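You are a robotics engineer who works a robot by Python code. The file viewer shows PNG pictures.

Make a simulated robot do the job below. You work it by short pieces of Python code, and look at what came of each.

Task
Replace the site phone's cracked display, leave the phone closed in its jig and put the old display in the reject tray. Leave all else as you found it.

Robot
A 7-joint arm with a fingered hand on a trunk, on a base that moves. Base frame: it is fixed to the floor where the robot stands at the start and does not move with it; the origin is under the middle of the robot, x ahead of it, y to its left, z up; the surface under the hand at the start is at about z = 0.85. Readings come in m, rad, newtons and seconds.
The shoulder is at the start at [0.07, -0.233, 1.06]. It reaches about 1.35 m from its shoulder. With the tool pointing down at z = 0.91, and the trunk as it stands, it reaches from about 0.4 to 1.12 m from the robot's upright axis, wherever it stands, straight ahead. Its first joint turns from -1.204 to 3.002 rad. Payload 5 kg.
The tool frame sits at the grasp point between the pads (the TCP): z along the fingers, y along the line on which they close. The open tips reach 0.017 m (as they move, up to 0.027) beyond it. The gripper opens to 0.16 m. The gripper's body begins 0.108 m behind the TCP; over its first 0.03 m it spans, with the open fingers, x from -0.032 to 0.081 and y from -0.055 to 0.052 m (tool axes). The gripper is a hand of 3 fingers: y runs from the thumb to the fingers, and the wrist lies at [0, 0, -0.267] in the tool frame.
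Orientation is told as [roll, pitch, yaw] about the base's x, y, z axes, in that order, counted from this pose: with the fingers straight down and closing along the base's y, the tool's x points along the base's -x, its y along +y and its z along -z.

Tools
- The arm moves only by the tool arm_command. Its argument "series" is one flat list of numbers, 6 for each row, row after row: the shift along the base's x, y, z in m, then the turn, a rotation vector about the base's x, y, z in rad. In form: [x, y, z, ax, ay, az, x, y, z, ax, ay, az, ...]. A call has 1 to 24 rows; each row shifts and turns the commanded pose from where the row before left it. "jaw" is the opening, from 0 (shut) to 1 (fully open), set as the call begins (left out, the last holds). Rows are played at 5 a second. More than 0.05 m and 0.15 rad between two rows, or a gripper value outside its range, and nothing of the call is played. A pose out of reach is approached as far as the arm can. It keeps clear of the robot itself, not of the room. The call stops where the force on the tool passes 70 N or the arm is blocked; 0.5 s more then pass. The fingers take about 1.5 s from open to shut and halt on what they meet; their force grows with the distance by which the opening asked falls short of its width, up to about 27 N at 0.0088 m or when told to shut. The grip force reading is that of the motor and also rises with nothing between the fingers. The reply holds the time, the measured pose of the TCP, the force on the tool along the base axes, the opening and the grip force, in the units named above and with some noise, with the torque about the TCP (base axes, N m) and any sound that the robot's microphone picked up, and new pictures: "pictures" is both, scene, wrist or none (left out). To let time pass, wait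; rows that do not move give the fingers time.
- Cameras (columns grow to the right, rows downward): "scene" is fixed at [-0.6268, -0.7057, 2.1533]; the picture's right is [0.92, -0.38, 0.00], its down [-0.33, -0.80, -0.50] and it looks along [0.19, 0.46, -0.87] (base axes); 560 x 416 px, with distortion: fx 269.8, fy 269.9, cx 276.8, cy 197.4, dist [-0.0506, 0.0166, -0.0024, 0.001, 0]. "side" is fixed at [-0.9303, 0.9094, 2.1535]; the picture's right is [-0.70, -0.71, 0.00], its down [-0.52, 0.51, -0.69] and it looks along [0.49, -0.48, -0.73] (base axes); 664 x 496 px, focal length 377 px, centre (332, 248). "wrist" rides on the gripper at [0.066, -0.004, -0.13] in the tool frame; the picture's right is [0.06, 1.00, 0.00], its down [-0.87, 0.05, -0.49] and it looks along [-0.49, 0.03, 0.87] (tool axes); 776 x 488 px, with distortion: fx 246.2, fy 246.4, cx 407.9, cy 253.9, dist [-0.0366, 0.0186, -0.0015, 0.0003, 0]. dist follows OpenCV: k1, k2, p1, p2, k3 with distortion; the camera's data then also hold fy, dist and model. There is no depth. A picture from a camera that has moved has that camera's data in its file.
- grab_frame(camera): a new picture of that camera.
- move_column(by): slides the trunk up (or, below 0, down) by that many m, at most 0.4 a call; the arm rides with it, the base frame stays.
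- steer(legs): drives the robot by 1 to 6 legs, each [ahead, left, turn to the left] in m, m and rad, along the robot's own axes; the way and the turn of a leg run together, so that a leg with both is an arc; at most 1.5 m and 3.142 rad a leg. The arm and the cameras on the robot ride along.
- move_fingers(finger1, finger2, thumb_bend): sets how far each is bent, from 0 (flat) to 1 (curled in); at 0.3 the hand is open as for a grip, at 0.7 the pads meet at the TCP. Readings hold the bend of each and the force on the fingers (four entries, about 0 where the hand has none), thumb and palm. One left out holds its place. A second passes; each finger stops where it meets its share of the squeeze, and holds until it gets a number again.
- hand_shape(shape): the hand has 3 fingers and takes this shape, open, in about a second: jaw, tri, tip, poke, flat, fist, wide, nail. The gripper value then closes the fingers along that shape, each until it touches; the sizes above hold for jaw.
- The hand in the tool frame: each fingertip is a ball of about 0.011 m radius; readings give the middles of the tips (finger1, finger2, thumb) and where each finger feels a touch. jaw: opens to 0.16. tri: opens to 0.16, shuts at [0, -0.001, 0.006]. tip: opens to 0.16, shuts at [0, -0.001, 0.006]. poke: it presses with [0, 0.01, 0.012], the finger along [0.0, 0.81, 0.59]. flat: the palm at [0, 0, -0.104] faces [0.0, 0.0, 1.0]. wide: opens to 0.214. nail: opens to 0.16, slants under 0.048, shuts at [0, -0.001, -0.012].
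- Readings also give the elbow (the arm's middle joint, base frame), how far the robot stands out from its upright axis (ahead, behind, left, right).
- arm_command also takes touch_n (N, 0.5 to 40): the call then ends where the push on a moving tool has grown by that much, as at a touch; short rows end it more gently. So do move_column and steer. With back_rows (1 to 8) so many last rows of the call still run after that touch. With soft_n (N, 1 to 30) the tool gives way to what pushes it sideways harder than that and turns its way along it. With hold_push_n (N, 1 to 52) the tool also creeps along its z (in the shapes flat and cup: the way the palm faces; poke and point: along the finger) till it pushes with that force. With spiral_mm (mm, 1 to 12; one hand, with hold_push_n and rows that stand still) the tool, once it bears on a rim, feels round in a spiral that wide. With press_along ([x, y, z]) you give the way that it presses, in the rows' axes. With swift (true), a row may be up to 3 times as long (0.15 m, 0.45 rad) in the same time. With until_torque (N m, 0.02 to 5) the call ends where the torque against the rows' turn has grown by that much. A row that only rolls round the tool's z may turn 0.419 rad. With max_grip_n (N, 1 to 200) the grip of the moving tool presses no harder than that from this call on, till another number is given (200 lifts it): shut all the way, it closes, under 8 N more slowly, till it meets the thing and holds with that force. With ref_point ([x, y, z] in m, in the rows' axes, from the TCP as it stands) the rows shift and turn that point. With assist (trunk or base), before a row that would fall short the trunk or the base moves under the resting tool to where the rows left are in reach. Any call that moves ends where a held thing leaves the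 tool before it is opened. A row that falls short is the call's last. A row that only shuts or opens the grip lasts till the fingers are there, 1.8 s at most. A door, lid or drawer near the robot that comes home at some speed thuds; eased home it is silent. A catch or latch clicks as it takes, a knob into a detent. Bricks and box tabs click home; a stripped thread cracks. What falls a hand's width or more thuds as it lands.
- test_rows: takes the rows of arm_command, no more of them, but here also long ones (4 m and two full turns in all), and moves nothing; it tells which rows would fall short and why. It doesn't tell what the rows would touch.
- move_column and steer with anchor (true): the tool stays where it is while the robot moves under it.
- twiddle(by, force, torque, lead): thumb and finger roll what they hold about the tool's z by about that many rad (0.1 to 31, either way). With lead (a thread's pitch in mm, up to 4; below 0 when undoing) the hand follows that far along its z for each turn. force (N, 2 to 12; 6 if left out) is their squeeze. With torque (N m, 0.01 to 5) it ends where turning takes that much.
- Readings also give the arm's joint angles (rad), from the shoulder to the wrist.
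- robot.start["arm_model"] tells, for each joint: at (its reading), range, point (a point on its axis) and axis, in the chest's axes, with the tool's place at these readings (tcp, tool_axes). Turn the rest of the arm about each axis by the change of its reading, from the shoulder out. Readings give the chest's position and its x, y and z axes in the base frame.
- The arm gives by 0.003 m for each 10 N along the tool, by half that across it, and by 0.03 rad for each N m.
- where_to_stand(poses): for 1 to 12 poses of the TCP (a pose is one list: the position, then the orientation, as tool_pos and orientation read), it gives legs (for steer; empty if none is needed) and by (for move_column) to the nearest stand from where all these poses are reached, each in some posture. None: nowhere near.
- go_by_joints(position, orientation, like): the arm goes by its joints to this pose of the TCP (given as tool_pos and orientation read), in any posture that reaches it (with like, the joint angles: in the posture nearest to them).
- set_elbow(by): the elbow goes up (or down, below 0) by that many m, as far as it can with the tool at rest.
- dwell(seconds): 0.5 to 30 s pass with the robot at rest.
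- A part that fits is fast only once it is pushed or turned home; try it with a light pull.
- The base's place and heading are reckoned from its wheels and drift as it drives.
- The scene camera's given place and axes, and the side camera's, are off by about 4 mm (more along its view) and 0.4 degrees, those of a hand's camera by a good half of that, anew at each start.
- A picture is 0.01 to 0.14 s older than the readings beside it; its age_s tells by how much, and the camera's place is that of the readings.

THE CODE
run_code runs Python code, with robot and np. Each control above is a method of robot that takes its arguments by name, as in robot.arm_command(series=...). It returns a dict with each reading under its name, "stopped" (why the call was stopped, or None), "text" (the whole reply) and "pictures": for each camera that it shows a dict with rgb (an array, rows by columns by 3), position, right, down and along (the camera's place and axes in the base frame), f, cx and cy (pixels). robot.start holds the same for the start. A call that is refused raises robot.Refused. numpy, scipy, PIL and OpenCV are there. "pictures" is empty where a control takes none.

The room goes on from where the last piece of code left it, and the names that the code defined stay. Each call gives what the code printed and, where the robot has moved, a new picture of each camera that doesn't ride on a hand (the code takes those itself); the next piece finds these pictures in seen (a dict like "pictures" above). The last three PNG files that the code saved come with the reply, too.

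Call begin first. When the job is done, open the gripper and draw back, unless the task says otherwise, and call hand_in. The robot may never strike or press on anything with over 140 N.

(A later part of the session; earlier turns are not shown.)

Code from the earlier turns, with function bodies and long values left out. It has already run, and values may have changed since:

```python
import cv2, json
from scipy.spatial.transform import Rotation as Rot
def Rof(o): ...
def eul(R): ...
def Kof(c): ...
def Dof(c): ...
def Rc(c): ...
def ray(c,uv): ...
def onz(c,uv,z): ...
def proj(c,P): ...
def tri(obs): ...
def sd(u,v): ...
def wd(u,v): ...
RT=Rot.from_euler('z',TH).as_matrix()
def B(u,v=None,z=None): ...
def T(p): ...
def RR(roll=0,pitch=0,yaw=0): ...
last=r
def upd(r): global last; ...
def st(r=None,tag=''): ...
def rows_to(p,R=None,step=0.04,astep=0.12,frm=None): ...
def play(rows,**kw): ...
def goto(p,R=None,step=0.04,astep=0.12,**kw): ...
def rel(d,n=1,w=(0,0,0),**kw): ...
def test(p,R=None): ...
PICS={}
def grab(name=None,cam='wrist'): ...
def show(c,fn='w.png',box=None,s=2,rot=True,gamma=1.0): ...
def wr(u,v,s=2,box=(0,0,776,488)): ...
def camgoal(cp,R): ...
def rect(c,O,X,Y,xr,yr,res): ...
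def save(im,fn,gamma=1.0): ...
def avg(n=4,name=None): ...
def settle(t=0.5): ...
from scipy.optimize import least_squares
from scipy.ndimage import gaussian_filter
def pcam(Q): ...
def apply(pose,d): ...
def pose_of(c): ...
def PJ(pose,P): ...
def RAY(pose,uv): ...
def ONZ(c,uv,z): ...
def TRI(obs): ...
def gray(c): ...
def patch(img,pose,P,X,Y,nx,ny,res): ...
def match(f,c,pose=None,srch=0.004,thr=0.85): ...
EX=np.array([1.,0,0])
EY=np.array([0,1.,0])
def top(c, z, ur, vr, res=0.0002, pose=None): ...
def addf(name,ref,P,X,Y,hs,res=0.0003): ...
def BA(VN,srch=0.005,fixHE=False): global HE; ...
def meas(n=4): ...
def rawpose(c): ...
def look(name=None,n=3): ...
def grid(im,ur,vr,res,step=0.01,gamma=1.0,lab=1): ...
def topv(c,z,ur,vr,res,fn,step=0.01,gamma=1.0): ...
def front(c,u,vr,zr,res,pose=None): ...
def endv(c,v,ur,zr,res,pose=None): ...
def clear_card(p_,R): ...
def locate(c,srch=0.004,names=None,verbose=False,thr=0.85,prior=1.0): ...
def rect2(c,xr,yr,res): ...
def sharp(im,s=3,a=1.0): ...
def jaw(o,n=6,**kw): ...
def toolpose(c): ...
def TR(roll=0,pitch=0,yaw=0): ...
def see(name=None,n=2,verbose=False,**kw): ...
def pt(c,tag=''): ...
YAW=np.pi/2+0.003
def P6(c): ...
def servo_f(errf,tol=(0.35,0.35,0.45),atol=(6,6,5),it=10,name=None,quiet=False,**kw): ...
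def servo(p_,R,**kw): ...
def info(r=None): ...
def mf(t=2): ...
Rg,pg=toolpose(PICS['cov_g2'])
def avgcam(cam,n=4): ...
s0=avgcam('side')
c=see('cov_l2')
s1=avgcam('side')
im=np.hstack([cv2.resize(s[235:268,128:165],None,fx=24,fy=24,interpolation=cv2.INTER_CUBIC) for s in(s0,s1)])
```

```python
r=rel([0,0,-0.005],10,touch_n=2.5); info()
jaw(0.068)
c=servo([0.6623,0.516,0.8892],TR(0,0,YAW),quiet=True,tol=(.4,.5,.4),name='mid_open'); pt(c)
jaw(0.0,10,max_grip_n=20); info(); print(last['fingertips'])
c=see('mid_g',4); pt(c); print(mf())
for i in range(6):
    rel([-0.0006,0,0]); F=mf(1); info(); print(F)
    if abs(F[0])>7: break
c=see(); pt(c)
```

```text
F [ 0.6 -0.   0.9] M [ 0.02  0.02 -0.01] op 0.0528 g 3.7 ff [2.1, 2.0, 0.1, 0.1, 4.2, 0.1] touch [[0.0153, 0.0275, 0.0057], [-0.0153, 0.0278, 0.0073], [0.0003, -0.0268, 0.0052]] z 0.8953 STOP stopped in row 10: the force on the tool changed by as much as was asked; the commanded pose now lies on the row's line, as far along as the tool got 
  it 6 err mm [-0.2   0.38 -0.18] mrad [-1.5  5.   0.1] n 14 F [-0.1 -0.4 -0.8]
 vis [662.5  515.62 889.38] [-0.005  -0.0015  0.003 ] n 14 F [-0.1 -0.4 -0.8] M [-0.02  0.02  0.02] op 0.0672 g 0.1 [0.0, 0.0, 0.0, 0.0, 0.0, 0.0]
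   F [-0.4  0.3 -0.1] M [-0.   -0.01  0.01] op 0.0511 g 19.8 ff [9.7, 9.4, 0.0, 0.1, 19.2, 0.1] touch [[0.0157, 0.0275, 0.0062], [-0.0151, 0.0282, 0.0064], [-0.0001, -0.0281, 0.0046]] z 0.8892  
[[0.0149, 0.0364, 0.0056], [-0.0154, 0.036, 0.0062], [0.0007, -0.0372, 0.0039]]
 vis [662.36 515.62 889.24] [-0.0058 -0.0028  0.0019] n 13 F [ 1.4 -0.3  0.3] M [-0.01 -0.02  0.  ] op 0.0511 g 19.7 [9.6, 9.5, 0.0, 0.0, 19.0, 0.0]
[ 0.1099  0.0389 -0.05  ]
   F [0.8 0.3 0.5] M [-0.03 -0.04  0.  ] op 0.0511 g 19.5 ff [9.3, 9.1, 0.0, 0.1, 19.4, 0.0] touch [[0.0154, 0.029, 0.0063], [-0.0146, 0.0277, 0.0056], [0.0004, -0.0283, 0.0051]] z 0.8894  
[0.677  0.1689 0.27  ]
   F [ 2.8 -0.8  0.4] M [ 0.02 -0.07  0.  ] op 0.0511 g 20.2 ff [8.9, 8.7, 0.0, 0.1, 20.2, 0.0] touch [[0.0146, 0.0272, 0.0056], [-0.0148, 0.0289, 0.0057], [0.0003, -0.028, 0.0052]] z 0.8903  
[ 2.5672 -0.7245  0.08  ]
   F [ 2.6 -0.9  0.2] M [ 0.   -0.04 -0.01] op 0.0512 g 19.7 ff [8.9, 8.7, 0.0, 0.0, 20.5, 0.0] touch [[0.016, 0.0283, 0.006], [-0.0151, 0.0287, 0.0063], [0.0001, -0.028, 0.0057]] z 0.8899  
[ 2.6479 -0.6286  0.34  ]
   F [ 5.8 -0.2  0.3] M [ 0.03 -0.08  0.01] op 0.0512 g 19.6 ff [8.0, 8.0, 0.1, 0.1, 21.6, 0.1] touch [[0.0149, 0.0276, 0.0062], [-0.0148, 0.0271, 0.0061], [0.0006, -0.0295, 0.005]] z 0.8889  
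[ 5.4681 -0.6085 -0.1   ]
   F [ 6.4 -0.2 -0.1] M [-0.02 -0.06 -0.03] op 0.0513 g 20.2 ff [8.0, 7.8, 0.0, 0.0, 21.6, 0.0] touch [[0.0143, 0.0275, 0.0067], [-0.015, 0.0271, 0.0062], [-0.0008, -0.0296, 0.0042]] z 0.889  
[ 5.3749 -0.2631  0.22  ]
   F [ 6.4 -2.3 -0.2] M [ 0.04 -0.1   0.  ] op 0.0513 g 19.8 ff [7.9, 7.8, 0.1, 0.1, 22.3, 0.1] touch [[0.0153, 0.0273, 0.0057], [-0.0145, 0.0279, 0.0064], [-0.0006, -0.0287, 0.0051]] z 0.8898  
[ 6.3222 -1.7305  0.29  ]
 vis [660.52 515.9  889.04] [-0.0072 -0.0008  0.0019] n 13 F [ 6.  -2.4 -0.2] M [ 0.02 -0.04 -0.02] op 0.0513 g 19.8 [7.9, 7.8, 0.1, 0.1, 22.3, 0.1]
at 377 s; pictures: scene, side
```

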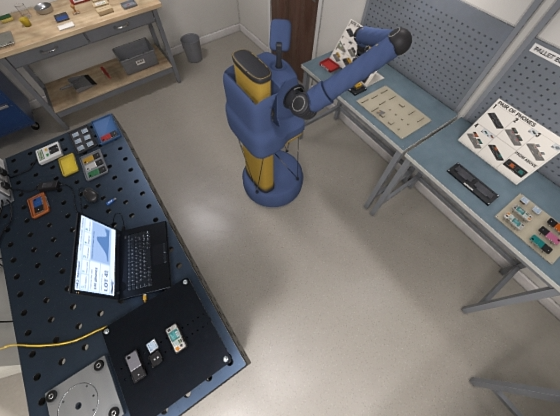

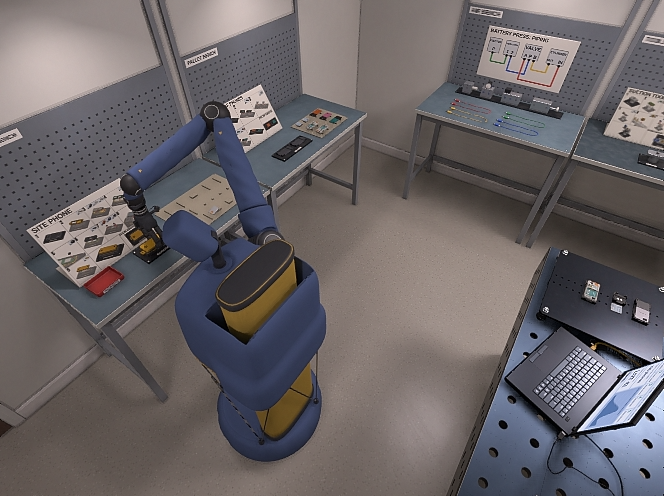

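```python
for i in range(6):
    r=rel([0,0,0.0005]); F0=T(r['contact_force']); F=mf(0.6); c=see(n=1); print(np.round(F0,1),np.round(F,2),T(last['moment']).round(2),np.round(P6(c)-[662.3,516,889.2,0,0,0],2),last['finger forces'])
```

```text
[ 6.4 -1.8  0.4] [ 6.47 -2.51 -0.18] [-0.01 -0.1  -0.01] [ -2.15   0.05   0.53   1.2  -11.7   -4.35] [7.9, 7.7, 0.0, 0.0, 21.8, 0.1]
[ 6.5 -2.4 -0.5] [ 5.69 -2.08  0.05] [ 0.02 -0.06 -0.01] [ -2.17   0.07   0.63   1.14 -11.88  -4.35] [7.8, 7.7, 0.1, 0.0, 21.8, 0.0]
[ 5.9 -2.6 -2.5] [ 6.11 -2.28 -1.45] [-0.04 -0.14  0.02] [ -2.06   0.     0.92   0.7  -13.69  -2.8 ] [7.5, 7.4, 0.0, 0.1, 21.5, 0.1]
[ 6.3 -2.7 -1.7] [ 6.59 -2.59 -1.89] [-0.03 -0.16  0.03] [ -2.11   0.05   1.39   0.11 -13.97  -2.84] [7.6, 7.2, 0.0, 0.1, 21.5, 0.0]
[ 5.8 -2.  -2.2] [ 6.4  -2.45 -1.74] [-0.01 -0.16  0.01] [ -2.37   0.11   1.87   0.83 -13.13  -4.11] [7.7, 7.4, 0.1, 0.0, 21.5, 0.0]
[ 7.8 -0.4 -3. ] [ 7.56 -0.69 -2.47] [-0.   -0.17 -0.02] [ -2.62  -0.09   2.46   1.66 -14.64  -3.85] [7.4, 7.2, 0.0, 0.0, 22.3, 0.1]
at 386 s; pictures: scene, side
```

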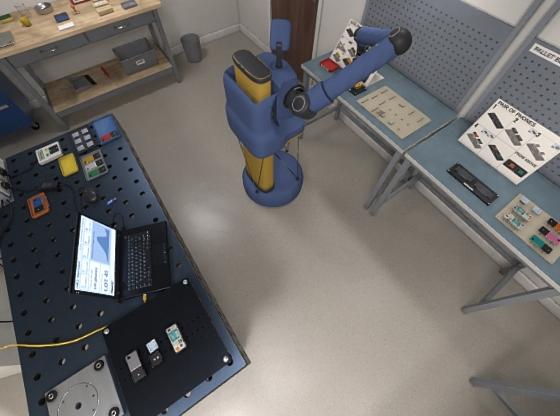

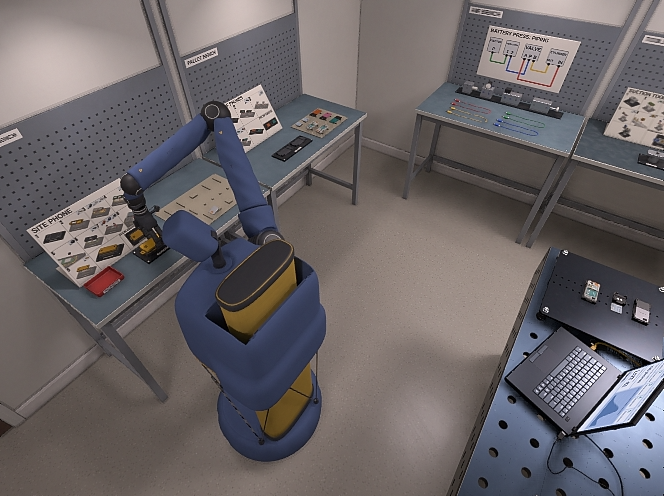

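```python
def chan(c,ch):
    if ch=='g': return gray(c)
    key='ch_'+ch
    if key not in c:
        a=np.asarray(c['rgb'],np.float32); s=a.sum(2)+20
        c[key]={'y':lambda:(a[...,0]-a[...,2])/s*255,'gr':lambda:(a[...,1]-a[...,0])/s*255,'log':lambda:np.log(s)*60}[ch]().astype(np.float32)
    return c[key]
def match(f,c,pose=None,srch=0.004,thr=0.85):
    pose=pose or pose_of(c); res=f['res']; n=f['n']; m=max(2,int(srch/res)); ch=f.get('ch','g')
    nrm=np.cross(f['X'],f['Y']); d=pose[1]-f['P']
    if abs(nrm@d)/np.linalg.norm(d)<0.3: return None
    _,ok=patch(chan(c,ch),pose,f['P'],f['X'],f['Y'],1,1,res*n)
    if not ok: return None
    if 'tp' not in f: f['tp']=gaussian_filter(patch(chan(f['ref'],ch),pose_of(f['ref']),f['P'],f['X'],f['Y'],n+3,n+3,res)[0],1)[3:-3,3:-3].copy()
    im,_=patch(chan(c,ch),pose,f['P'],f['X'],f['Y'],n+m,n+m,res)
    s=cv2.matchTemplate(gaussian_filter(im,1),f['tp'],cv2.TM_CCOEFF_NORMED)
    j,i=np.unravel_index(s.argmax(),s.shape)
    if s[j,i]<thr or i in(0,2*m) or j in (0,2*m): return None
    g=np.array([s[j,i+1]-s[j,i-1],s[j+1,i]-s[j-1,i]])/2
    H=np.array([[s[j,i+1]+s[j,i-1]-2*s[j,i],(s[j+1,i+1]+s[j-1,i-1]-s[j+1,i-1]-s[j-1,i+1])/4],[0,s[j+1,i]+s[j-1,i]-2*s[j,i]]]);H[1,0]=H[0,1]
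    try: o=-np.linalg.solve(H,g)
    except Exception: return None
    if np.abs(o).max()>1.5: return None
    W=f['P']+(i+o[0]-m)*res*f['X']+(j+o[1]-m)*res*f['Y']
    return PJ(pose,W),float(s[j,i])
def mkf(ref,P,hs,ch='g',res=0.0003,X=EX,Y=EY,name='p'): return dict(name=name,ref=ref,P=np.array(P,float),X=X,Y=Y,n=int(hs/res),res=res,ch=ch)
# a part's displacement D=(R,t): world = R@(P-C)+C+t, with P in the seated frame
def virt(pose,D,C):
    R,t=D; return (R.T@pose[0], R.T@(pose[1]-C-t)+C)
def partpose(c,part,D0=None,srch=0.004,prior=(5,5,5,50,50,50),verbose=False,thr=0.8):
    C=part['C']; D0=D0 or (np.eye(3),np.zeros(3)); D=D0; cam=pose_of(c)
    def mk(x): return (Rot.from_rotvec(x[3:]*1e-3).as_matrix()@D0[0],D0[1]+x[:3]*1e-3)
    for s in (srch,0.0015,0.001):
        vp=virt(cam,D,C); Ps=[];uv=[];ii=[]
        for k,f in enumerate(part['F']):
            m=match(f,c,vp,srch=s,thr=thr)
            if m: Ps.append(f['P']);uv.append(m[0]);ii.append(k)
        if len(Ps)<2: print('part not found',ii); return None
        Ps=np.array(Ps);uv=np.array(uv)
        def res(x):
            e=(PJ(virt(cam,mk(x),C),Ps)-uv)/0.12
            e=e/(1+(e**2).sum(1,keepdims=True)/4)**0.35
            return np.concatenate([e.ravel(),x/np.array(prior)])
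        so=least_squares(res,np.zeros(6)); D=mk(so.x)
    e=np.linalg.norm(PJ(virt(cam,D,C),Ps)-uv,axis=1)
    if verbose: print('  part',np.round(D6(D),2),'feat',ii,'err',np.round(e,2),'sd',np.round(np.sqrt(np.diag(np.linalg.inv(so.jac.T@so.jac))),2))
    return D
def D6(D): return np.concatenate([D[1]*1e3,Rot.from_matrix(D[0]).as_rotvec()*1e3])
ref=PICS['cov_open']; ZC=0.8919
COV=dict(C=np.array([0.6623,0.516,0.884]),F=[mkf(ref,[0.6696,0.4652,ZC],0.007,'y'),mkf(ref,[0.6623,0.5626,ZC],0.010),mkf(ref,[0.6549,0.5102,ZC],0.005),mkf(ref,[0.6694,0.5104,ZC],0.005)]+[mkf(ref,[0.6623+a*0.0255,0.516+b*0.0612,ZC-0.0003],0.005,'y') for a in(-1,1) for b in (-1,1)])
for k in ('cov_g2','cov_l1','cov_l2','mid_open','mid_g'): print(k,end=''); partpose(PICS[k],COV,verbose=True,srch=0.006)
c=see(); partpose(c,COV,verbose=True)
for i in range(2):
    r=rel([0,0,0.0006]); F0=T(r['contact_force']); F=mf(0.6); c=see(n=2); print(np.round(F0,1),np.round(F,2),T(last['moment']).round(2),np.round(P6(c)-[662.3,516,889.2,0,0,0],2)); partpose(c,COV,verbose=True)
```

```text
cov_g2  part [-0.27 -0.04  0.11 -0.68 -3.74  0.49] feat [0, 1, 2, 3, 4, 5, 6, 7] err [0.01 0.02 0.07 0.01 0.05 0.02 0.02 0.03] sd [0.03 0.04 0.1  1.6  3.39 0.51]
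cov_l1  part [ -0.45   0.6    7.17  -1.68 -10.53   0.86] feat [0, 1, 2, 3, 4, 6] err [0.06 0.03 0.04 0.05 0.05 0.08] sd [ 0.09  0.04  0.11  2.31 11.96  0.9 ]
cov_l2  part [ -0.35  -0.01   2.71 -14.92  -9.43   0.24] feat [0, 1, 2, 3, 4, 5, 6, 7] err [0.04 0.1  0.1  0.09 0.13 0.11 0.31 0.18] sd [0.04 0.05 0.12 2.02 4.   0.66]
mid_open  part [-0.63  0.44 -0.15  2.14 -8.73  1.43] feat [0, 1, 2, 3, 4, 5, 6, 7] err [0.07 0.07 0.33 0.1  0.11 0.18 0.06 0.46] sd [0.04 0.04 0.11 1.91 5.08 0.63]
mid_g  part [-0.4   0.4   0.17  1.36 -4.88  0.1 ] feat [0, 1, 2, 3, 4, 5, 6, 7] err [0.06 0.14 0.17 0.08 0.04 0.29 0.07 0.37] sd [0.04 0.04 0.1  1.83 4.99 0.66]
  part [ -1.31   0.57   2.19  -7.53 -24.24  -1.88] feat [0, 1, 2, 3, 4, 5, 6, 7] err [0.08 0.09 0.14 0.07 0.09 0.69 0.16 0.81] sd [0.06 0.04 0.11 2.11 7.48 0.76]
[ 8.  -1.5 -4.7] [ 6.78 -1.36 -4.19] [ 0.02 -0.17  0.  ] [ -2.54   0.03   2.93   2.35 -13.95  -3.09]
  part [ -1.31   0.6    2.55  -9.12 -18.89  -1.29] feat [0, 1, 2, 3, 4, 5, 6, 7] err [0.05 0.14 0.12 0.06 0.09 0.84 0.19 0.65] sd [0.06 0.04 0.11 2.19 7.59 0.79]
[ 6.8 -2.3 -4.8] [ 7.58 -0.67 -4.69] [-0.03 -0.2   0.  ] [ -2.42  -0.04   3.31   1.22 -14.14  -1.89]
  part [ -1.07   0.62   2.88 -13.81 -28.17  -0.22] feat [0, 1, 2, 3, 4, 5, 6, 7] err [0.05 0.12 0.1  0.07 0.05 0.83 0.29 0.81] sd [0.06 0.04 0.11 2.27 7.87 0.8 ]
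at 389 s; pictures: scene, side
```

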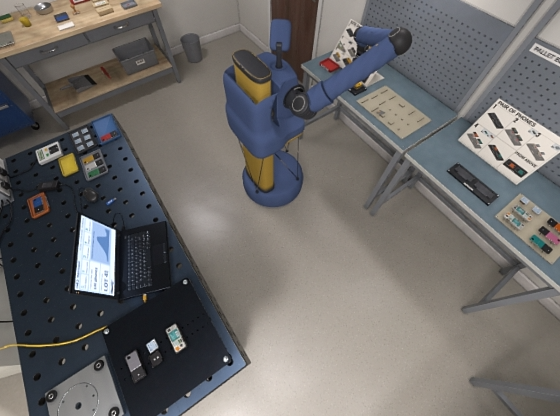

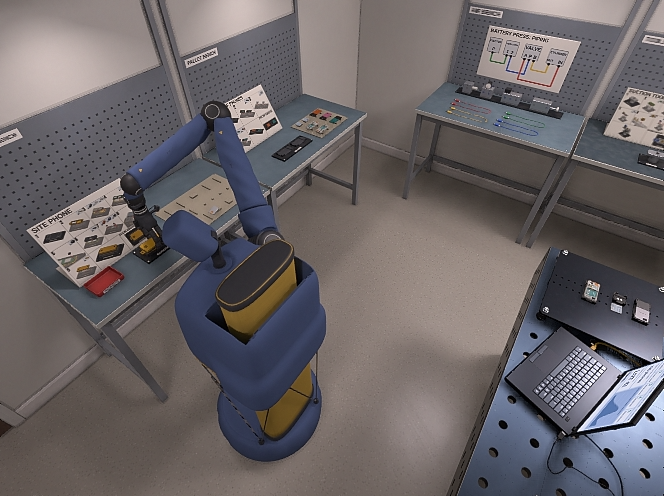

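```python
def state(tag='',part=None,n=1):
    F=mf(0.6); M=T(last['moment']); c=see(n=n); s=''
    if part is not None:
        D=partpose(c,part,srch=0.005); s=np.round(D6(D),1) if D else None
    print(tag,'F',np.round(F,1),'M',M.round(2),'tool',np.round(P6(c)-[662.3,516,889.2,0,0,0],1),'part',s,'ff',[last['finger forces'][i] for i in(0,1,4)],'op',last['opening']); return F,M,c
SND=[]
def upd(r):
    global last
    if 'tool_pos' in r: last=r
    known=('time_s','tool_pos','orientation','contact_force','mean force','moment','opening','grasp_force','shape','bend','finger forces','fingertips','touch','joint angles','elbow','joints allow','trunk travel','robot x','stands out','chest','stopped in row')
    ex=[l for l in r.get('text','').split('\n') if l.strip() and not l.startswith(known)]
    if ex: print('  >>',r.get('time_s'),ex); SND.append((r.get('time_s'),ex))
    return r
rel([0.003,0,-0.001],4); state('relax',COV)
r=rel([0.0004,0,-0.005],10,touch_n=3.5); print(r['stopped']); state('down',COV)
jaw(0.068)
c=servo([0.6623,0.516,0.8888],TR(0,0,YAW),quiet=True,tol=(.4,.5,.4)); pt(c)
jaw(0.0,10,max_grip_n=200); info(); state('grip',COV)
for i in range(8):
    rel([0,0,0],1,[0,0,0.009]); F,M,c=state('tw',COV)
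    if abs(M[2])>0.8: break
```

```text
relax F [ 0.4 -0.7 -1.2] M [ 0.02 -0.04 -0.04] tool [-1.8  0.   3.3  2.7 -9.2 -2.3] part [ -1.    0.7   3.1 -13.5 -15.8  -1.8] ff [9.2, 8.7, 18.5] op 0.051
stopped in row 10: the force on the tool changed by as much as was asked; the commanded pose now lies on the row's line, as far along as the tool got
down F [ 2.1 -1.6  1.2] M [-0.02  0.06  0.01] tool [-1.6 -0.1  0.   2.1 -5.9 -1.3] part [ -0.7   0.5   0.1   0.2 -13.8   1. ] ff [8.7, 8.4, 19.3] op 0.051
  it 3 err mm [0.04 0.16 0.25] mrad [4.8 0.9 2.2] n 14 F [-0.4 -0.3 -0.4]
 vis [662.26 515.84 888.55] [-0.0009  0.0048  0.0008] n 14 F [-0.4 -0.3 -0.4] M [ 0.02 -0.01  0.03] op 0.0678 g 0.1 [0.0, 0.0, 0.0, 0.0, 0.0, 0.0]
   F [ 1.5 -0.9  0.5] M [-0.   -0.01  0.02] op 0.0515 g 27.0 ff [12.2, 12.1, 0.1, 0.0, 25.5, 0.1] touch [[0.015, 0.0288, 0.006], [-0.0152, 0.0294, 0.0067], [-0.0005, -0.0268, 0.005]] z 0.8883  
grip F [0.9 0.  0.1] M [-0.03  0.03  0.02] tool [ 0.3 -0.2 -1.1 -5.1 -1.3 -1.7] part [-0.6  0.5 -0.1  1.  -6.2  0.6] ff [12.2, 12.2, 25.5] op 0.0515
tw F [ 2.3 -0.5  0. ] M [-0.04 -0.05 -0.05] tool [-0.1 -0.1 -0.6 -2.6 -2.8  4.5] part [-0.9  0.5  0.3  2.  -8.1  0.9] ff [12.1, 12.0, 26.6] op 0.0511
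tw F [ 0.  -1.5 -0.2] M [-0.06 -0.02 -0.07] tool [ 0.8 -0.  -0.7 -4.  -0.2 12.3] part [-0.1  0.4  0.3 -2.7 -1.2  9. ] ff [12.6, 12.9, 25.5] op 0.0511
tw F [ 2.  -1.4  0. ] M [-0.04 -0.03 -0.19] tool [ 0.6 -0.2 -0.6 -3.4 -0.9 20.6] part [-0.2  0.3  0.3 -2.3 -1.8  9. ] ff [12.1, 11.9, 26.4] op 0.0511
tw F [-0.2 -0.3  0.2] M [-0.03 -0.05 -0.22] tool [ 0.8 -0.4 -1.2 -3.   1.1 27.2] part [-0.1  0.3  0.  -2.   3.5  9.3] ff [13.4, 12.2, 24.8] op 0.0512
tw F [ 1.5 -0.1  0.2] M [ 0.02 -0.05 -0.32] tool [ 0.5 -0.3 -0.9 -1.9  2.1 35.7] part [-0.1  0.3  0.1 -2.3  5.1 10. ] ff [12.9, 11.7, 26.5] op 0.051
tw F [ 0.6  1.  -0.3] M [-0.06 -0.04 -0.38] tool [ 0.6 -0.5 -0.8 -1.1  0.6 41.2] part [-0.2  0.2  0.2 -1.5  6.4 10. ] ff [13.9, 12.0, 25.7] op 0.051
tw F [ 1.7 -0.1 -0. ] M [ 0.   -0.04 -0.43] tool [ 0.3 -0.3 -0.8 -3.  -1.8 48.2] part [-0.2  0.3  0.2 -1.3  4.  10.5] ff [13.4, 11.6, 27.3] op 0.051
tw F [ 0.2 -1.3  0.1] M [-0.01 -0.04 -0.49] tool [ 0.2 -0.2 -0.3 -2.7  1.2 54. ] part [-0.3  0.2  0.6 -3.4  5.8 10.6] ff [13.8, 11.5, 27.4] op 0.0509
at 417 s; pictures: scene, side
```

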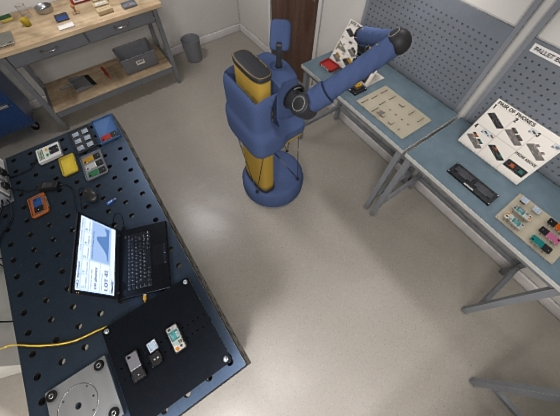

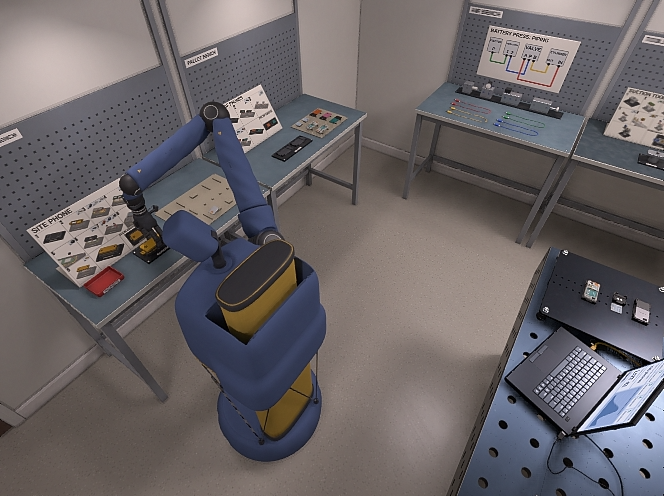

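```python
def pull_loop(nmax,Mmax,part,zmax=2.6,sgn=1):
    n0=len(SND); Fp=0
    F,M,c=state('s',part); zp=D6(partpose(c,part,srch=0.005))[2]
    for i in range(nmax):
        cap=1.5+0.8*abs(M[2])/0.114
        if -F[2]>0.72*cap and abs(M[2])<Mmax: rel([0,0,0],1,[0,0,sgn*0.009]); tag='tw'
        else: rel([0,0,0.0005]); tag='up'
        Fp=F[2]; F,M,c=state(tag,part); D=partpose(c,part,srch=0.005)
        if D is None: break
        z=D6(D)[2]
        if len(SND)>n0 or z>zmax or z-zp>1.2 or F[2]-Fp>2.0: break
        zp=z
pull_loop(22,0.95,COV)
```

```text
s F [ 2.2 -1.  -0.1] M [-0.02  0.   -0.47] tool [ 0.2 -0.2 -0.3 -2.7  1.1 54.1] part [-0.3  0.2  0.7 -4.1  4.3 10.5] ff [13.7, 11.4, 27.4] op 0.0509
up F [ 2.2 -1.2 -0.4] M [-0.01  0.   -0.5 ] tool [ 0.2 -0.2 -0.3 -2.7  1.  54.1] part [-0.3  0.3  0.7 -3.7  3.9 10.5] ff [13.7, 11.7, 27.4] op 0.0509
up F [-0.   0.7 -2.3] M [ 0.03 -0.03 -0.47] tool [ 0.5 -0.4 -0.2 -1.6  1.6 55.4] part [-0.1  0.2  0.6 -3.1  6.5 11.1] ff [14.3, 12.0, 25.9] op 0.0509
up F [ 1.6  0.3 -2.3] M [-0.02 -0.03 -0.46] tool [ 0.2 -0.5  0.6 -2.   0.9 55. ] part [-0.3  0.1  1.2 -3.5  4.8 10. ] ff [14.0, 11.8, 26.0] op 0.0509
up F [-0.2  0.9 -2.8] M [ 0.01  0.02 -0.5 ] tool [ 0.2 -0.6  0.9 -2.1  1.8 54.9] part [-0.3  0.   1.6 -2.8  8.4 10.2] ff [14.1, 12.0, 25.8] op 0.0509
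up F [-1.6 -0.2 -3. ] M [ 0.02  0.06 -0.43] tool [-0.1 -0.4  2.  -1.3  0.7 55.2] part [-0.1  0.1  2.4 -1.3 24.3  9.1] ff [14.6, 11.8, 24.0] op 0.05
up F [-2.9 -0.7 -3.3] M [ 0.01  0.06 -0.42] tool [-0.  -0.3  2.2 -1.1  0.9 55.2] part [-0.2  0.2  2.7  1.2 25.8  9.7] ff [14.8, 11.8, 24.2] op 0.05
at 427 s; pictures: scene, side
```

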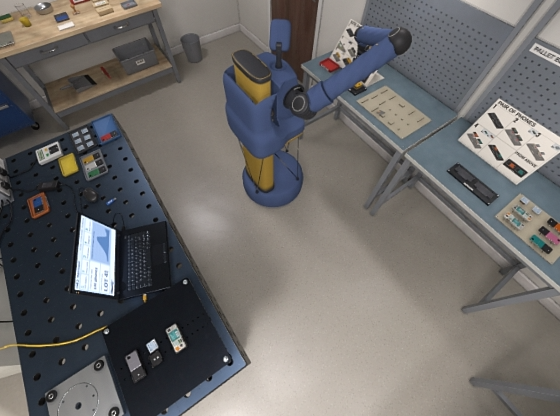

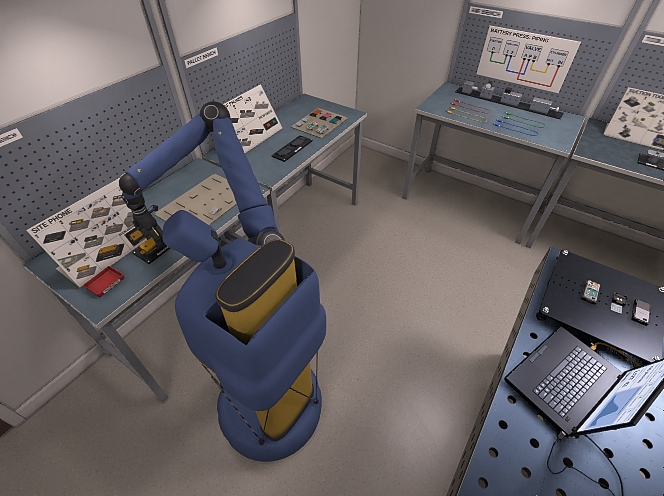

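```python
rel([0,0,-0.001],6,[0,0,-0.068]); state('untwist',COV)
r=rel([0.0,0,-0.005],10,touch_n=3.5); print(r['stopped']); state('down',COV)
jaw(0.068); state('open',COV,2)
rel([0,0,0.06],4); jaw(0.16)
goto([0.65,0.516,0.96],RR(0,0,0.8)); goto([0.669,0.516,0.94],RR(0,0,0.003))
c=see('len0',3); partpose(c,COV,verbose=True)
topv(c,0.876,(0.62,0.705),(0.55,0.61),0.00008,'a.png',0.005,0.7)
print(TRI([(PICS['tab0'],wr(742,620,7,(290,60,510,220))),(c,PJ(pose_of(c),[0.6523,0.595,0.876]))]))
for b in (0.36,0.38,0.40):
    r=upd(robot.move_fingers(finger1=b-0.02,finger2=b,thumb_bend=b)); print(b,r['bend'],r['opening'],r['fingertips'])
```

```text
untwist F [-2.2 -1.5 -0.9] M [0.   0.05 0.1 ] tool [ 0.5  0.   2.1  1.9 -4.7  7. ] part [ 0.6  0.5  2.9  2.5 12.1 -1.5] ff [13.3, 13.5, 24.1] op 0.05
stopped in row 10: the force on the tool changed by as much as was asked; the commanded pose now lies on the row's line, as far along as the tool got
down F [-0.8 -1.5  1.4] M [-0.03 -0.06  0.08] tool [ 0.   0.2 -0.7  2.2 -8.2  4.2] part [ 0.2  0.5  0.3  0.1  3.8 -3.4] ff [12.6, 12.3, 24.9] op 0.05
open F [ 0.2  0.1 -0. ] M [-0.    0.03  0.  ] tool [ 0.2  0.8 -1.1  1.8 -4.3  4.6] part [ 0.4  0.5  0.1 -1.  -0.4 -0.3] ff [0.1, 0.0, 0.0] op 0.0676
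  part [ 0.25  0.78 -0.46 13.32 20.44  0.  ] feat [0, 1, 2, 5, 7] err [0.03 0.09 0.06 1.09 0.17] sd [ 0.13  0.05  0.24  5.23 10.19  2.04]
(array([0.652 , 0.5948, 0.8778]), array([1.11, 0.72]))
0.36 [0.34, 0.36, 0.34] 0.1499 [[0.0149, 0.0831, 0.006], [-0.0151, 0.0777, 0.0051], [-0.0007, -0.0808, 0.0042]]
0.38 [0.36, 0.38, 0.37] 0.1401 [[0.0162, 0.0787, 0.0064], [-0.0155, 0.0754, 0.0061], [0.0012, -0.0759, 0.0053]]
0.4 [0.38, 0.4, 0.39] 0.132 [[0.0153, 0.0758, 0.0068], [-0.0148, 0.071, 0.0057], [-0.0005, -0.0707, 0.0051]]
at 447 s; pictures: scene, side, a.png
```

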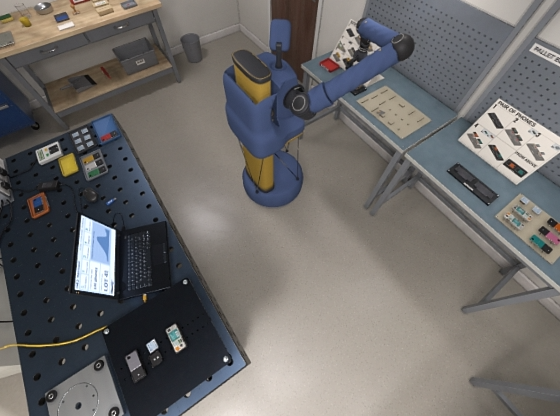

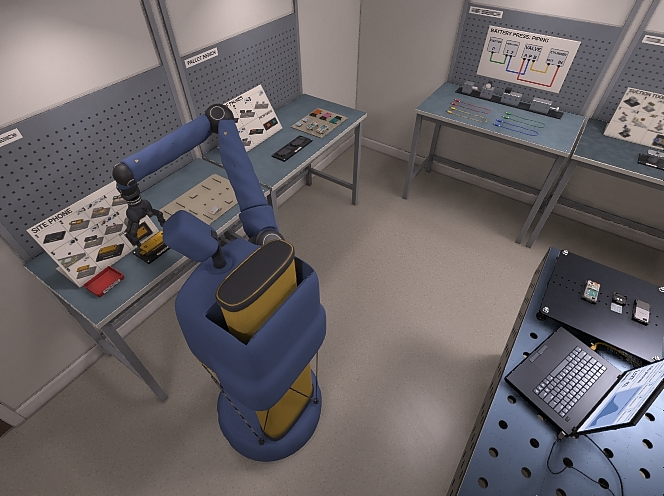

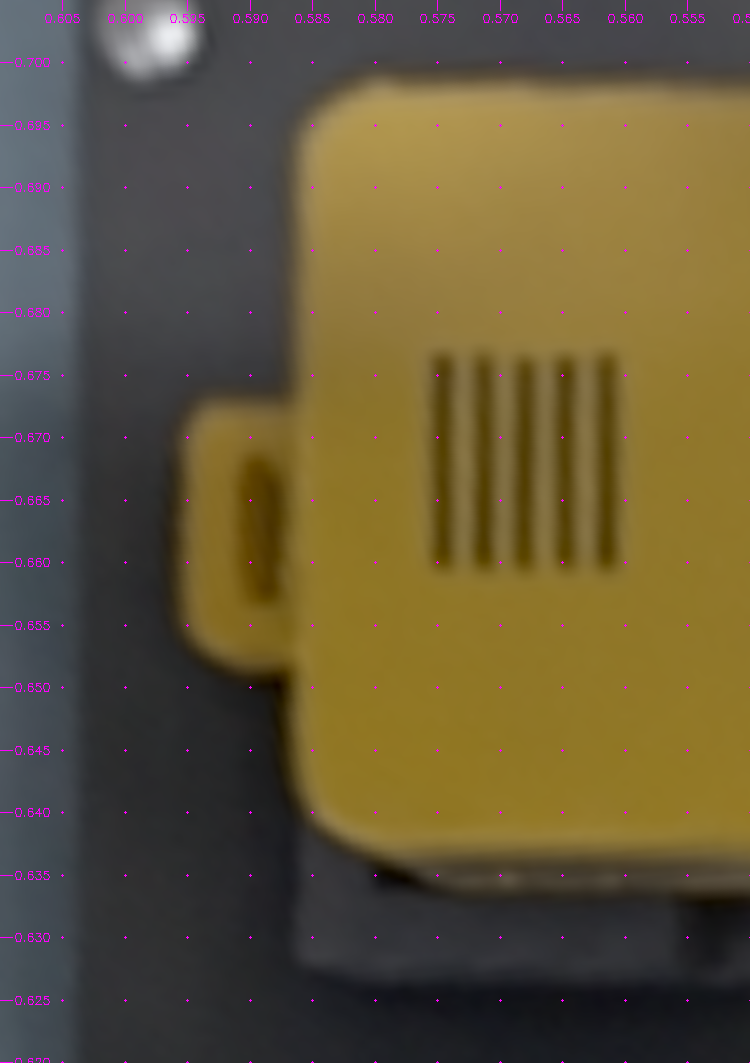

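```python
def tipsw(c):
    Rt,p_=toolpose(c); return np.round((p_+np.array(c['last']['fingertips'])@Rt.T+[0,0,0.0009])*1e3,1)
def touchw(c):
    Rt,p_=toolpose(c); t=c['last'].get('touch') or []
    return [np.round((p_+Rt@np.array(x)+[0,0,0.0009])*1e3,1).tolist() if isinstance(x,(list,tuple,np.ndarray)) and len(x)==3 else None for x in t]
def state2(tag='',part=None,n=1,name=None):
    F=mf(0.6); M=T(last['moment']); c=see(name,n=n); s=''
    if part is not None:
        D=partpose(c,part,srch=0.005); s=np.round(D6(D),1) if D else None
    Rt,p_=toolpose(c)
    print(tag,'F',np.round(F,1),'M',M.round(2),'tool',np.round(p_*1e3,1),np.round(eul(Rt),3),'part',s,'ff',[last['finger forces'][i] for i in(0,1,4)],'\n      tips',tipsw(c).tolist(),'touch',touchw(c)); return F,M,c
r=upd(robot.move_fingers(finger1=0.372,finger2=0.345,thumb_bend=0.34)); print(r['fingertips'])
servo([0.670,0.5170,0.915],TR(0,0,0.003),quiet=True,tol=(.6,.6,1))
r=rel([0,0,-0.017],10,touch_n=2.5); info()
servo([0.670,0.5165,0.897],TR(0,0,0.003),quiet=True,tol=(.5,.4,1))
r=rel([0,0,-0.008],16,touch_n=2.5); info()
F,M,c=state2('touch',None,3,'len1')
show(c,'a.png',box=(220,130,600,330),s=4,gamma=0.7)
```

```text
[[0.0144, 0.0768, 0.0072], [-0.0147, 0.0834, 0.0067], [0.0004, -0.0847, 0.0048]]
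  it 3 err mm [-0.34 -0.52  0.23] mrad [ 0.4 -3.1  2.6] n 30 F [ 0.5  0.2 -1.1]
   F [-0.6 -0.2 -0.3] M [ 0.01 -0.02  0.02] op 0.1469 g 0.0 ff [0.0, 0.0, 0.0, 0.1, 0.1, 0.0] touch None z 0.8988  
  it 3 err mm [-0.38 -0.34  0.32] mrad [ 0.5 -4.3  2.3] n 24 F [-0.4  0.1 -1. ]
   F [0.5 0.8 0.3] M [ 0.06 -0.03 -0.01] op 0.1466 g 0.5 ff [0.6, 0.0, 0.1, 0.0, 0.0, 0.0] touch [[0.0153, 0.0754, 0.0157], None, None] z 0.8906 STOP stopped in row 16: the force on the tool changed by as much as was asked; the commanded pose now lies on the row's line, as far along as the tool got 
touch F [-0.1 -0.1  0. ] M [ 0.03  0.01 -0.01] tool [669.5 516.8 890.2] [0.003 0.004 0.001] part  ff [1.9, 0.0, 0.0] 
      tips [[654.5, 594.2, 885.1], [684.1, 600.2, 884.6], [669.1, 432.1, 886.0]] touch [[654.3, 593.8, 875.2], None, None]
at 463 s; pictures: scene, side, a.png
```

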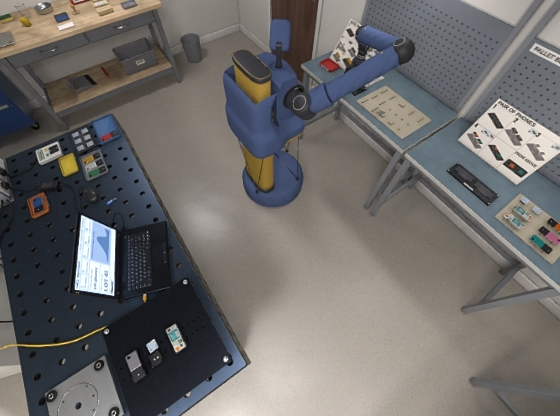

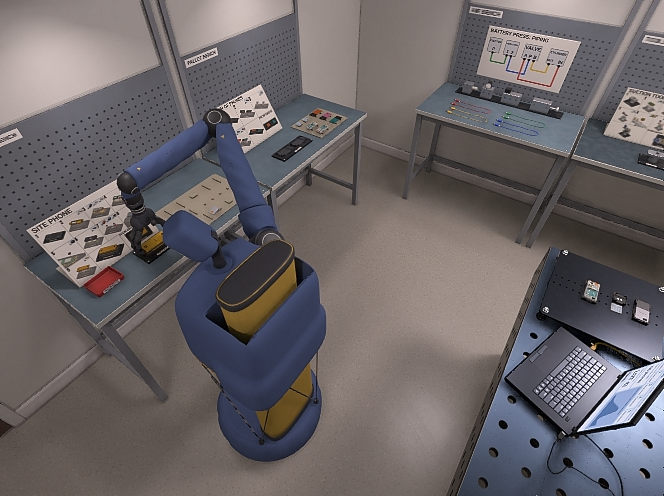

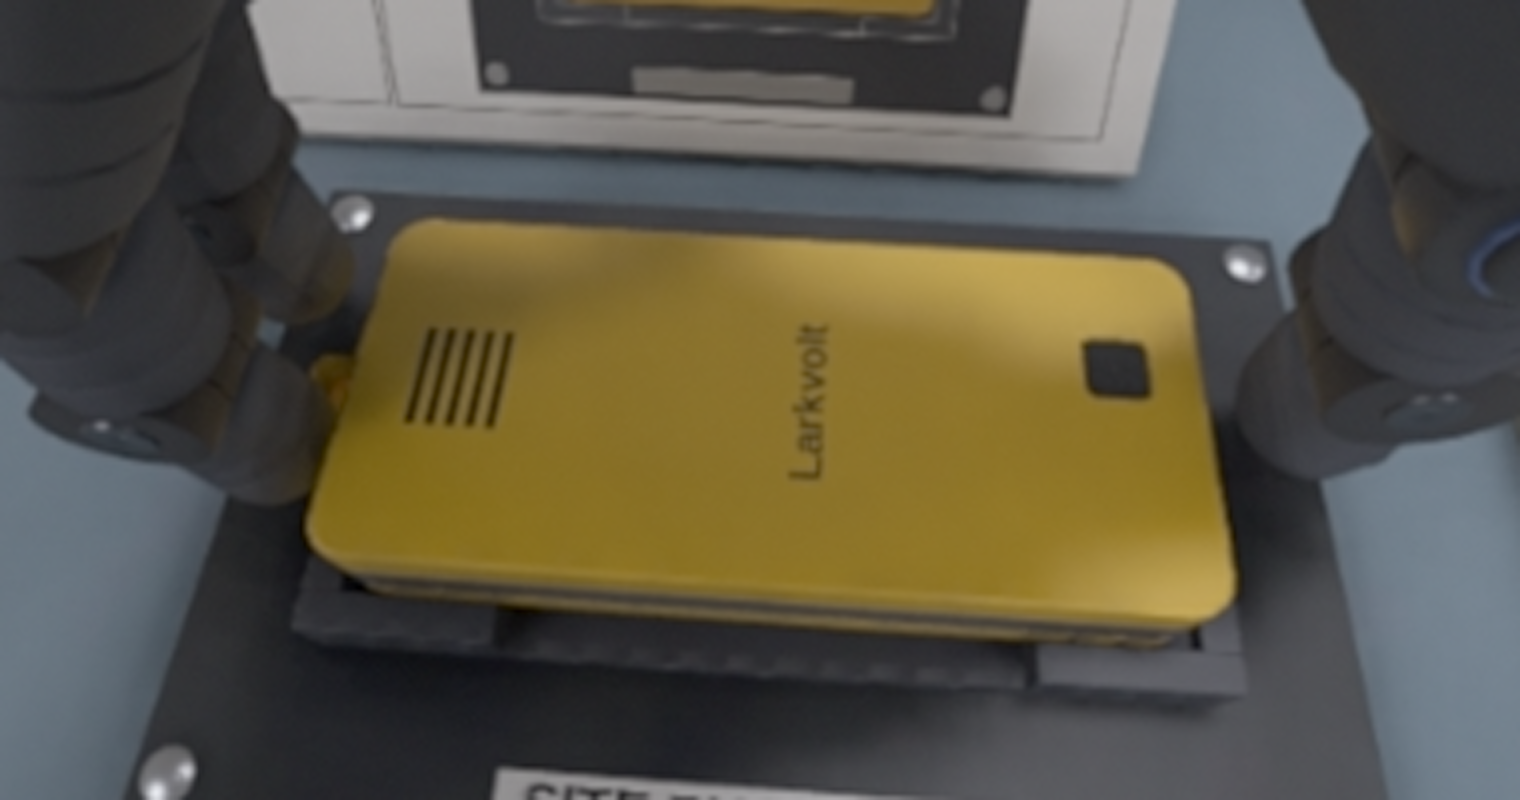

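```python
rel([0,0,0.002],2)
servo([0.670,0.5143,0.8925],TR(0,0,0.003),quiet=True,tol=(.5,.4,.8))
r=rel([0,0,-0.008],16,touch_n=6); info()
F,M,c=state2('press',None,2,'len2')
# a cover model for this viewpoint, from the pose it has here
ref=c; DL=partpose(c,COV,verbose=True,prior=(5,5,0.05,0.5,0.5,50))
def rebase(ref,D,C,specs):
    r2=dict(ref); r2['pose']=virt(pose_of(ref),D,C); return dict(C=C,F=[mkf(r2,*s) for s in specs])
COVS=[([0.6696,0.4652,ZC],0.007,'y'),([0.6623,0.5626,ZC],0.010),([0.6549,0.5102,ZC],0.005),([0.6694,0.5104,ZC],0.005)]+[([0.6623+a*0.0255,0.516+b*0.0612,ZC-0.0003],0.005,'y') for a in(-1,1) for b in (-1,1)]
COVL=rebase(c,DL,COV['C'],COVS)
r=upd(robot.move_fingers(finger2=0.7,thumb_bend=0.7)); print(r['text'])
F,M,c=state2('pinch',COVL,2)
```

```text
it 1 err mm [-0.23 -0.14  0.51] mrad [-0.1 -4.9  2.1] n 19 F [0.1 0.1 0.9]
   F [-0.5  1.3  4. ] M [0.3  0.1  0.03] op 0.1456 g 1.8 ff [3.7, 0.0, 0.0, 0.1, 0.0, 0.0] touch [[0.0154, 0.0762, 0.0159], None, None] z 0.8899 STOP stopped in row 13: the force on the tool changed by as much as was asked; the commanded pose now lies on the row's line, as far along as the tool got 
press F [-0.4 -0.1  1.4] M [0.17 0.02 0.01] tool [670.3 515.9 889.9] [0.011 0.006 0.001] part  ff [4.7, 0.1, 0.1] 
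      tips [[654.9, 591.9, 884.0], [684.9, 599.4, 884.9], [670.0, 431.3, 885.0]] touch [[655.4, 592.7, 876.1], None, None]
  part [ 0.17 -0.06  0.01  0.02 -0.   -0.31] feat [0, 2, 3, 4, 5, 6] err [0.16 0.84 0.89 1.05 0.03 0.94] sd [0.05 0.05 0.05 0.5  0.5  0.88]
time_s: 471.5
tool_pos: [0.5545, 0.6345, 0.8907]
orientation: [-0.007, 0.004, 0.197]
contact_force: [-0.4, -7.1, 8.8]
mean force: [-0.58, -3.45, 6.12]
moment: [-0.16, -0.02, -0.07]
opening: 0.1318
grasp_force: 16.8
shape: fingers
bend: [0.36, 0.37, 0.36]
finger forces: [2.4, 10.9, 0.0, 0.0, 21.1, 0.0]
fingertips: [[0.0149, 0.0789, 0.0063], [-0.0148, 0.0767, 0.0078], [-0.0007, -0.0692, 0.0101]]
touch: [[0.0154, 0.0736, 0.0121], [-0.0151, 0.0689, 0.0094], [-0.0015, -0.0616, 0.0091]]
joint angles: [2.269, 0.475, -2.077, 2.016, -1.176, 0.485, 1.484]
elbow: [0.4397, 0.2378, 1.3729]
trunk travel left (down, up): [-0.448, 0.492]
robot x, y, heading: [-0.1197, 0.594, 0.203]
stands out: [0.723, 0.28, 0.28, 0.558]
chest position: [-0.1147, 0.5888, 1.0576]
chest axes: [[0.9797, 0.2004, -0.0034], [-0.2004, 0.9797, 0.0036], [0.0041, -0.0029, 1.0]]
pinch F [-2.1 -7.3  8.8] M [-0.17  0.1  -0.07] tool [669.5 512.6 890.5] [-0.003  0.006 -0.002] part [-0.1  1.  -0.2  2.6 -7.2 -3.6] ff [3.8, 10.6, 21.9] 
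      tips [[654.3, 589.1, 884.4], [685.1, 587.0, 883.1], [669.9, 443.4, 881.4]] touch [[655.0, 586.1, 878.2], [685.0, 580.8, 881.8], [671.0, 450.8, 883.0]]
at 473 s; pictures: scene, side
```

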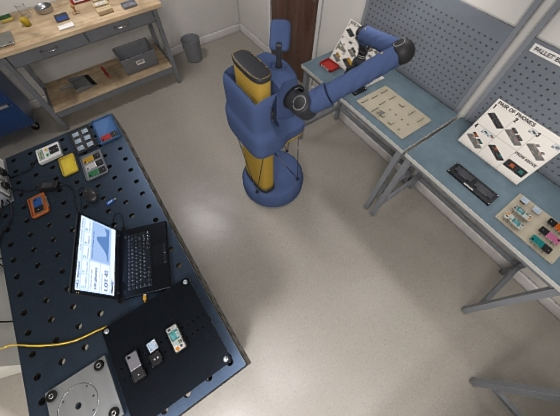

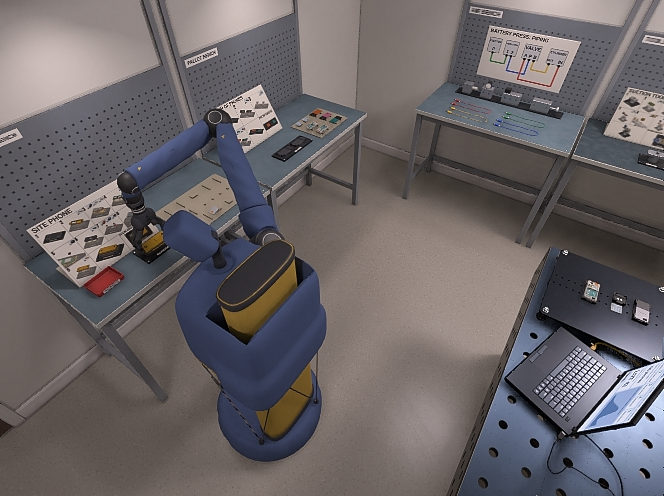

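```python
r=upd(robot.move_fingers(finger1=0.36)); F,M,c=state2('f1',COVL)
rel([0,-0.003,0],3); F,M,c=state2('shift',COVL)
r=upd(robot.move_fingers(finger2=0.5)); F,M,c=state2('f2',COVL); print(last['bend'],last['fingertips'])
show(c,'a.png',box=(220,130,600,330),s=4,gamma=0.7)
```

```text
f1 F [-3.1 -7.8  8.2] M [-0.23 -0.01 -0.1 ] tool [669.4 512.4 890.3] [-0.005  0.004 -0.002] part [-0.1  1.  -0.2  1.8 -3.6 -3.3] ff [1.7, 11.6, 22.3] 
      tips [[654.9, 589.8, 884.6], [685.1, 589.2, 883.3], [669.9, 443.2, 881.4]] touch [[654.4, 585.5, 879.7], [684.8, 582.1, 881.3], [670.9, 450.2, 882.5]]
shift F [-3.  -3.8  6.9] M [-0.27 -0.03 -0.11] tool [669.5 511.5 890.5] [-0.006  0.006 -0.002] part [-0.1  1.  -0.1  3.2 -7.5 -4.2] ff [2.2, 12.8, 21.2] 
      tips [[654.4, 589.4, 884.7], [685.1, 588.2, 883.5], [669.4, 444.7, 881.9]] touch [[655.3, 587.3, 879.5], [684.6, 581.0, 881.7], [671.4, 450.8, 882.7]]
f2 F [-3.  -6.9  9.2] M [-0.24  0.1  -0.14] tool [669.4 510.5 890.5] [-0.006  0.008 -0.004] part [-0.2  1.  -0.  -1.8  4.3 -4.9] ff [7.2, 8.1, 22.6] 
      tips [[654.6, 589.5, 884.1], [683.8, 588.7, 884.6], [668.5, 443.8, 880.9]] touch [[653.7, 586.1, 877.7], [684.9, 579.9, 884.2], [671.8, 450.4, 882.0]]
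[0.36, 0.36, 0.36] [[0.015, 0.079, 0.007], [-0.0142, 0.0783, 0.0062], [0.0005, -0.0667, 0.0109]]
at 479 s; pictures: scene, side, a.png
```

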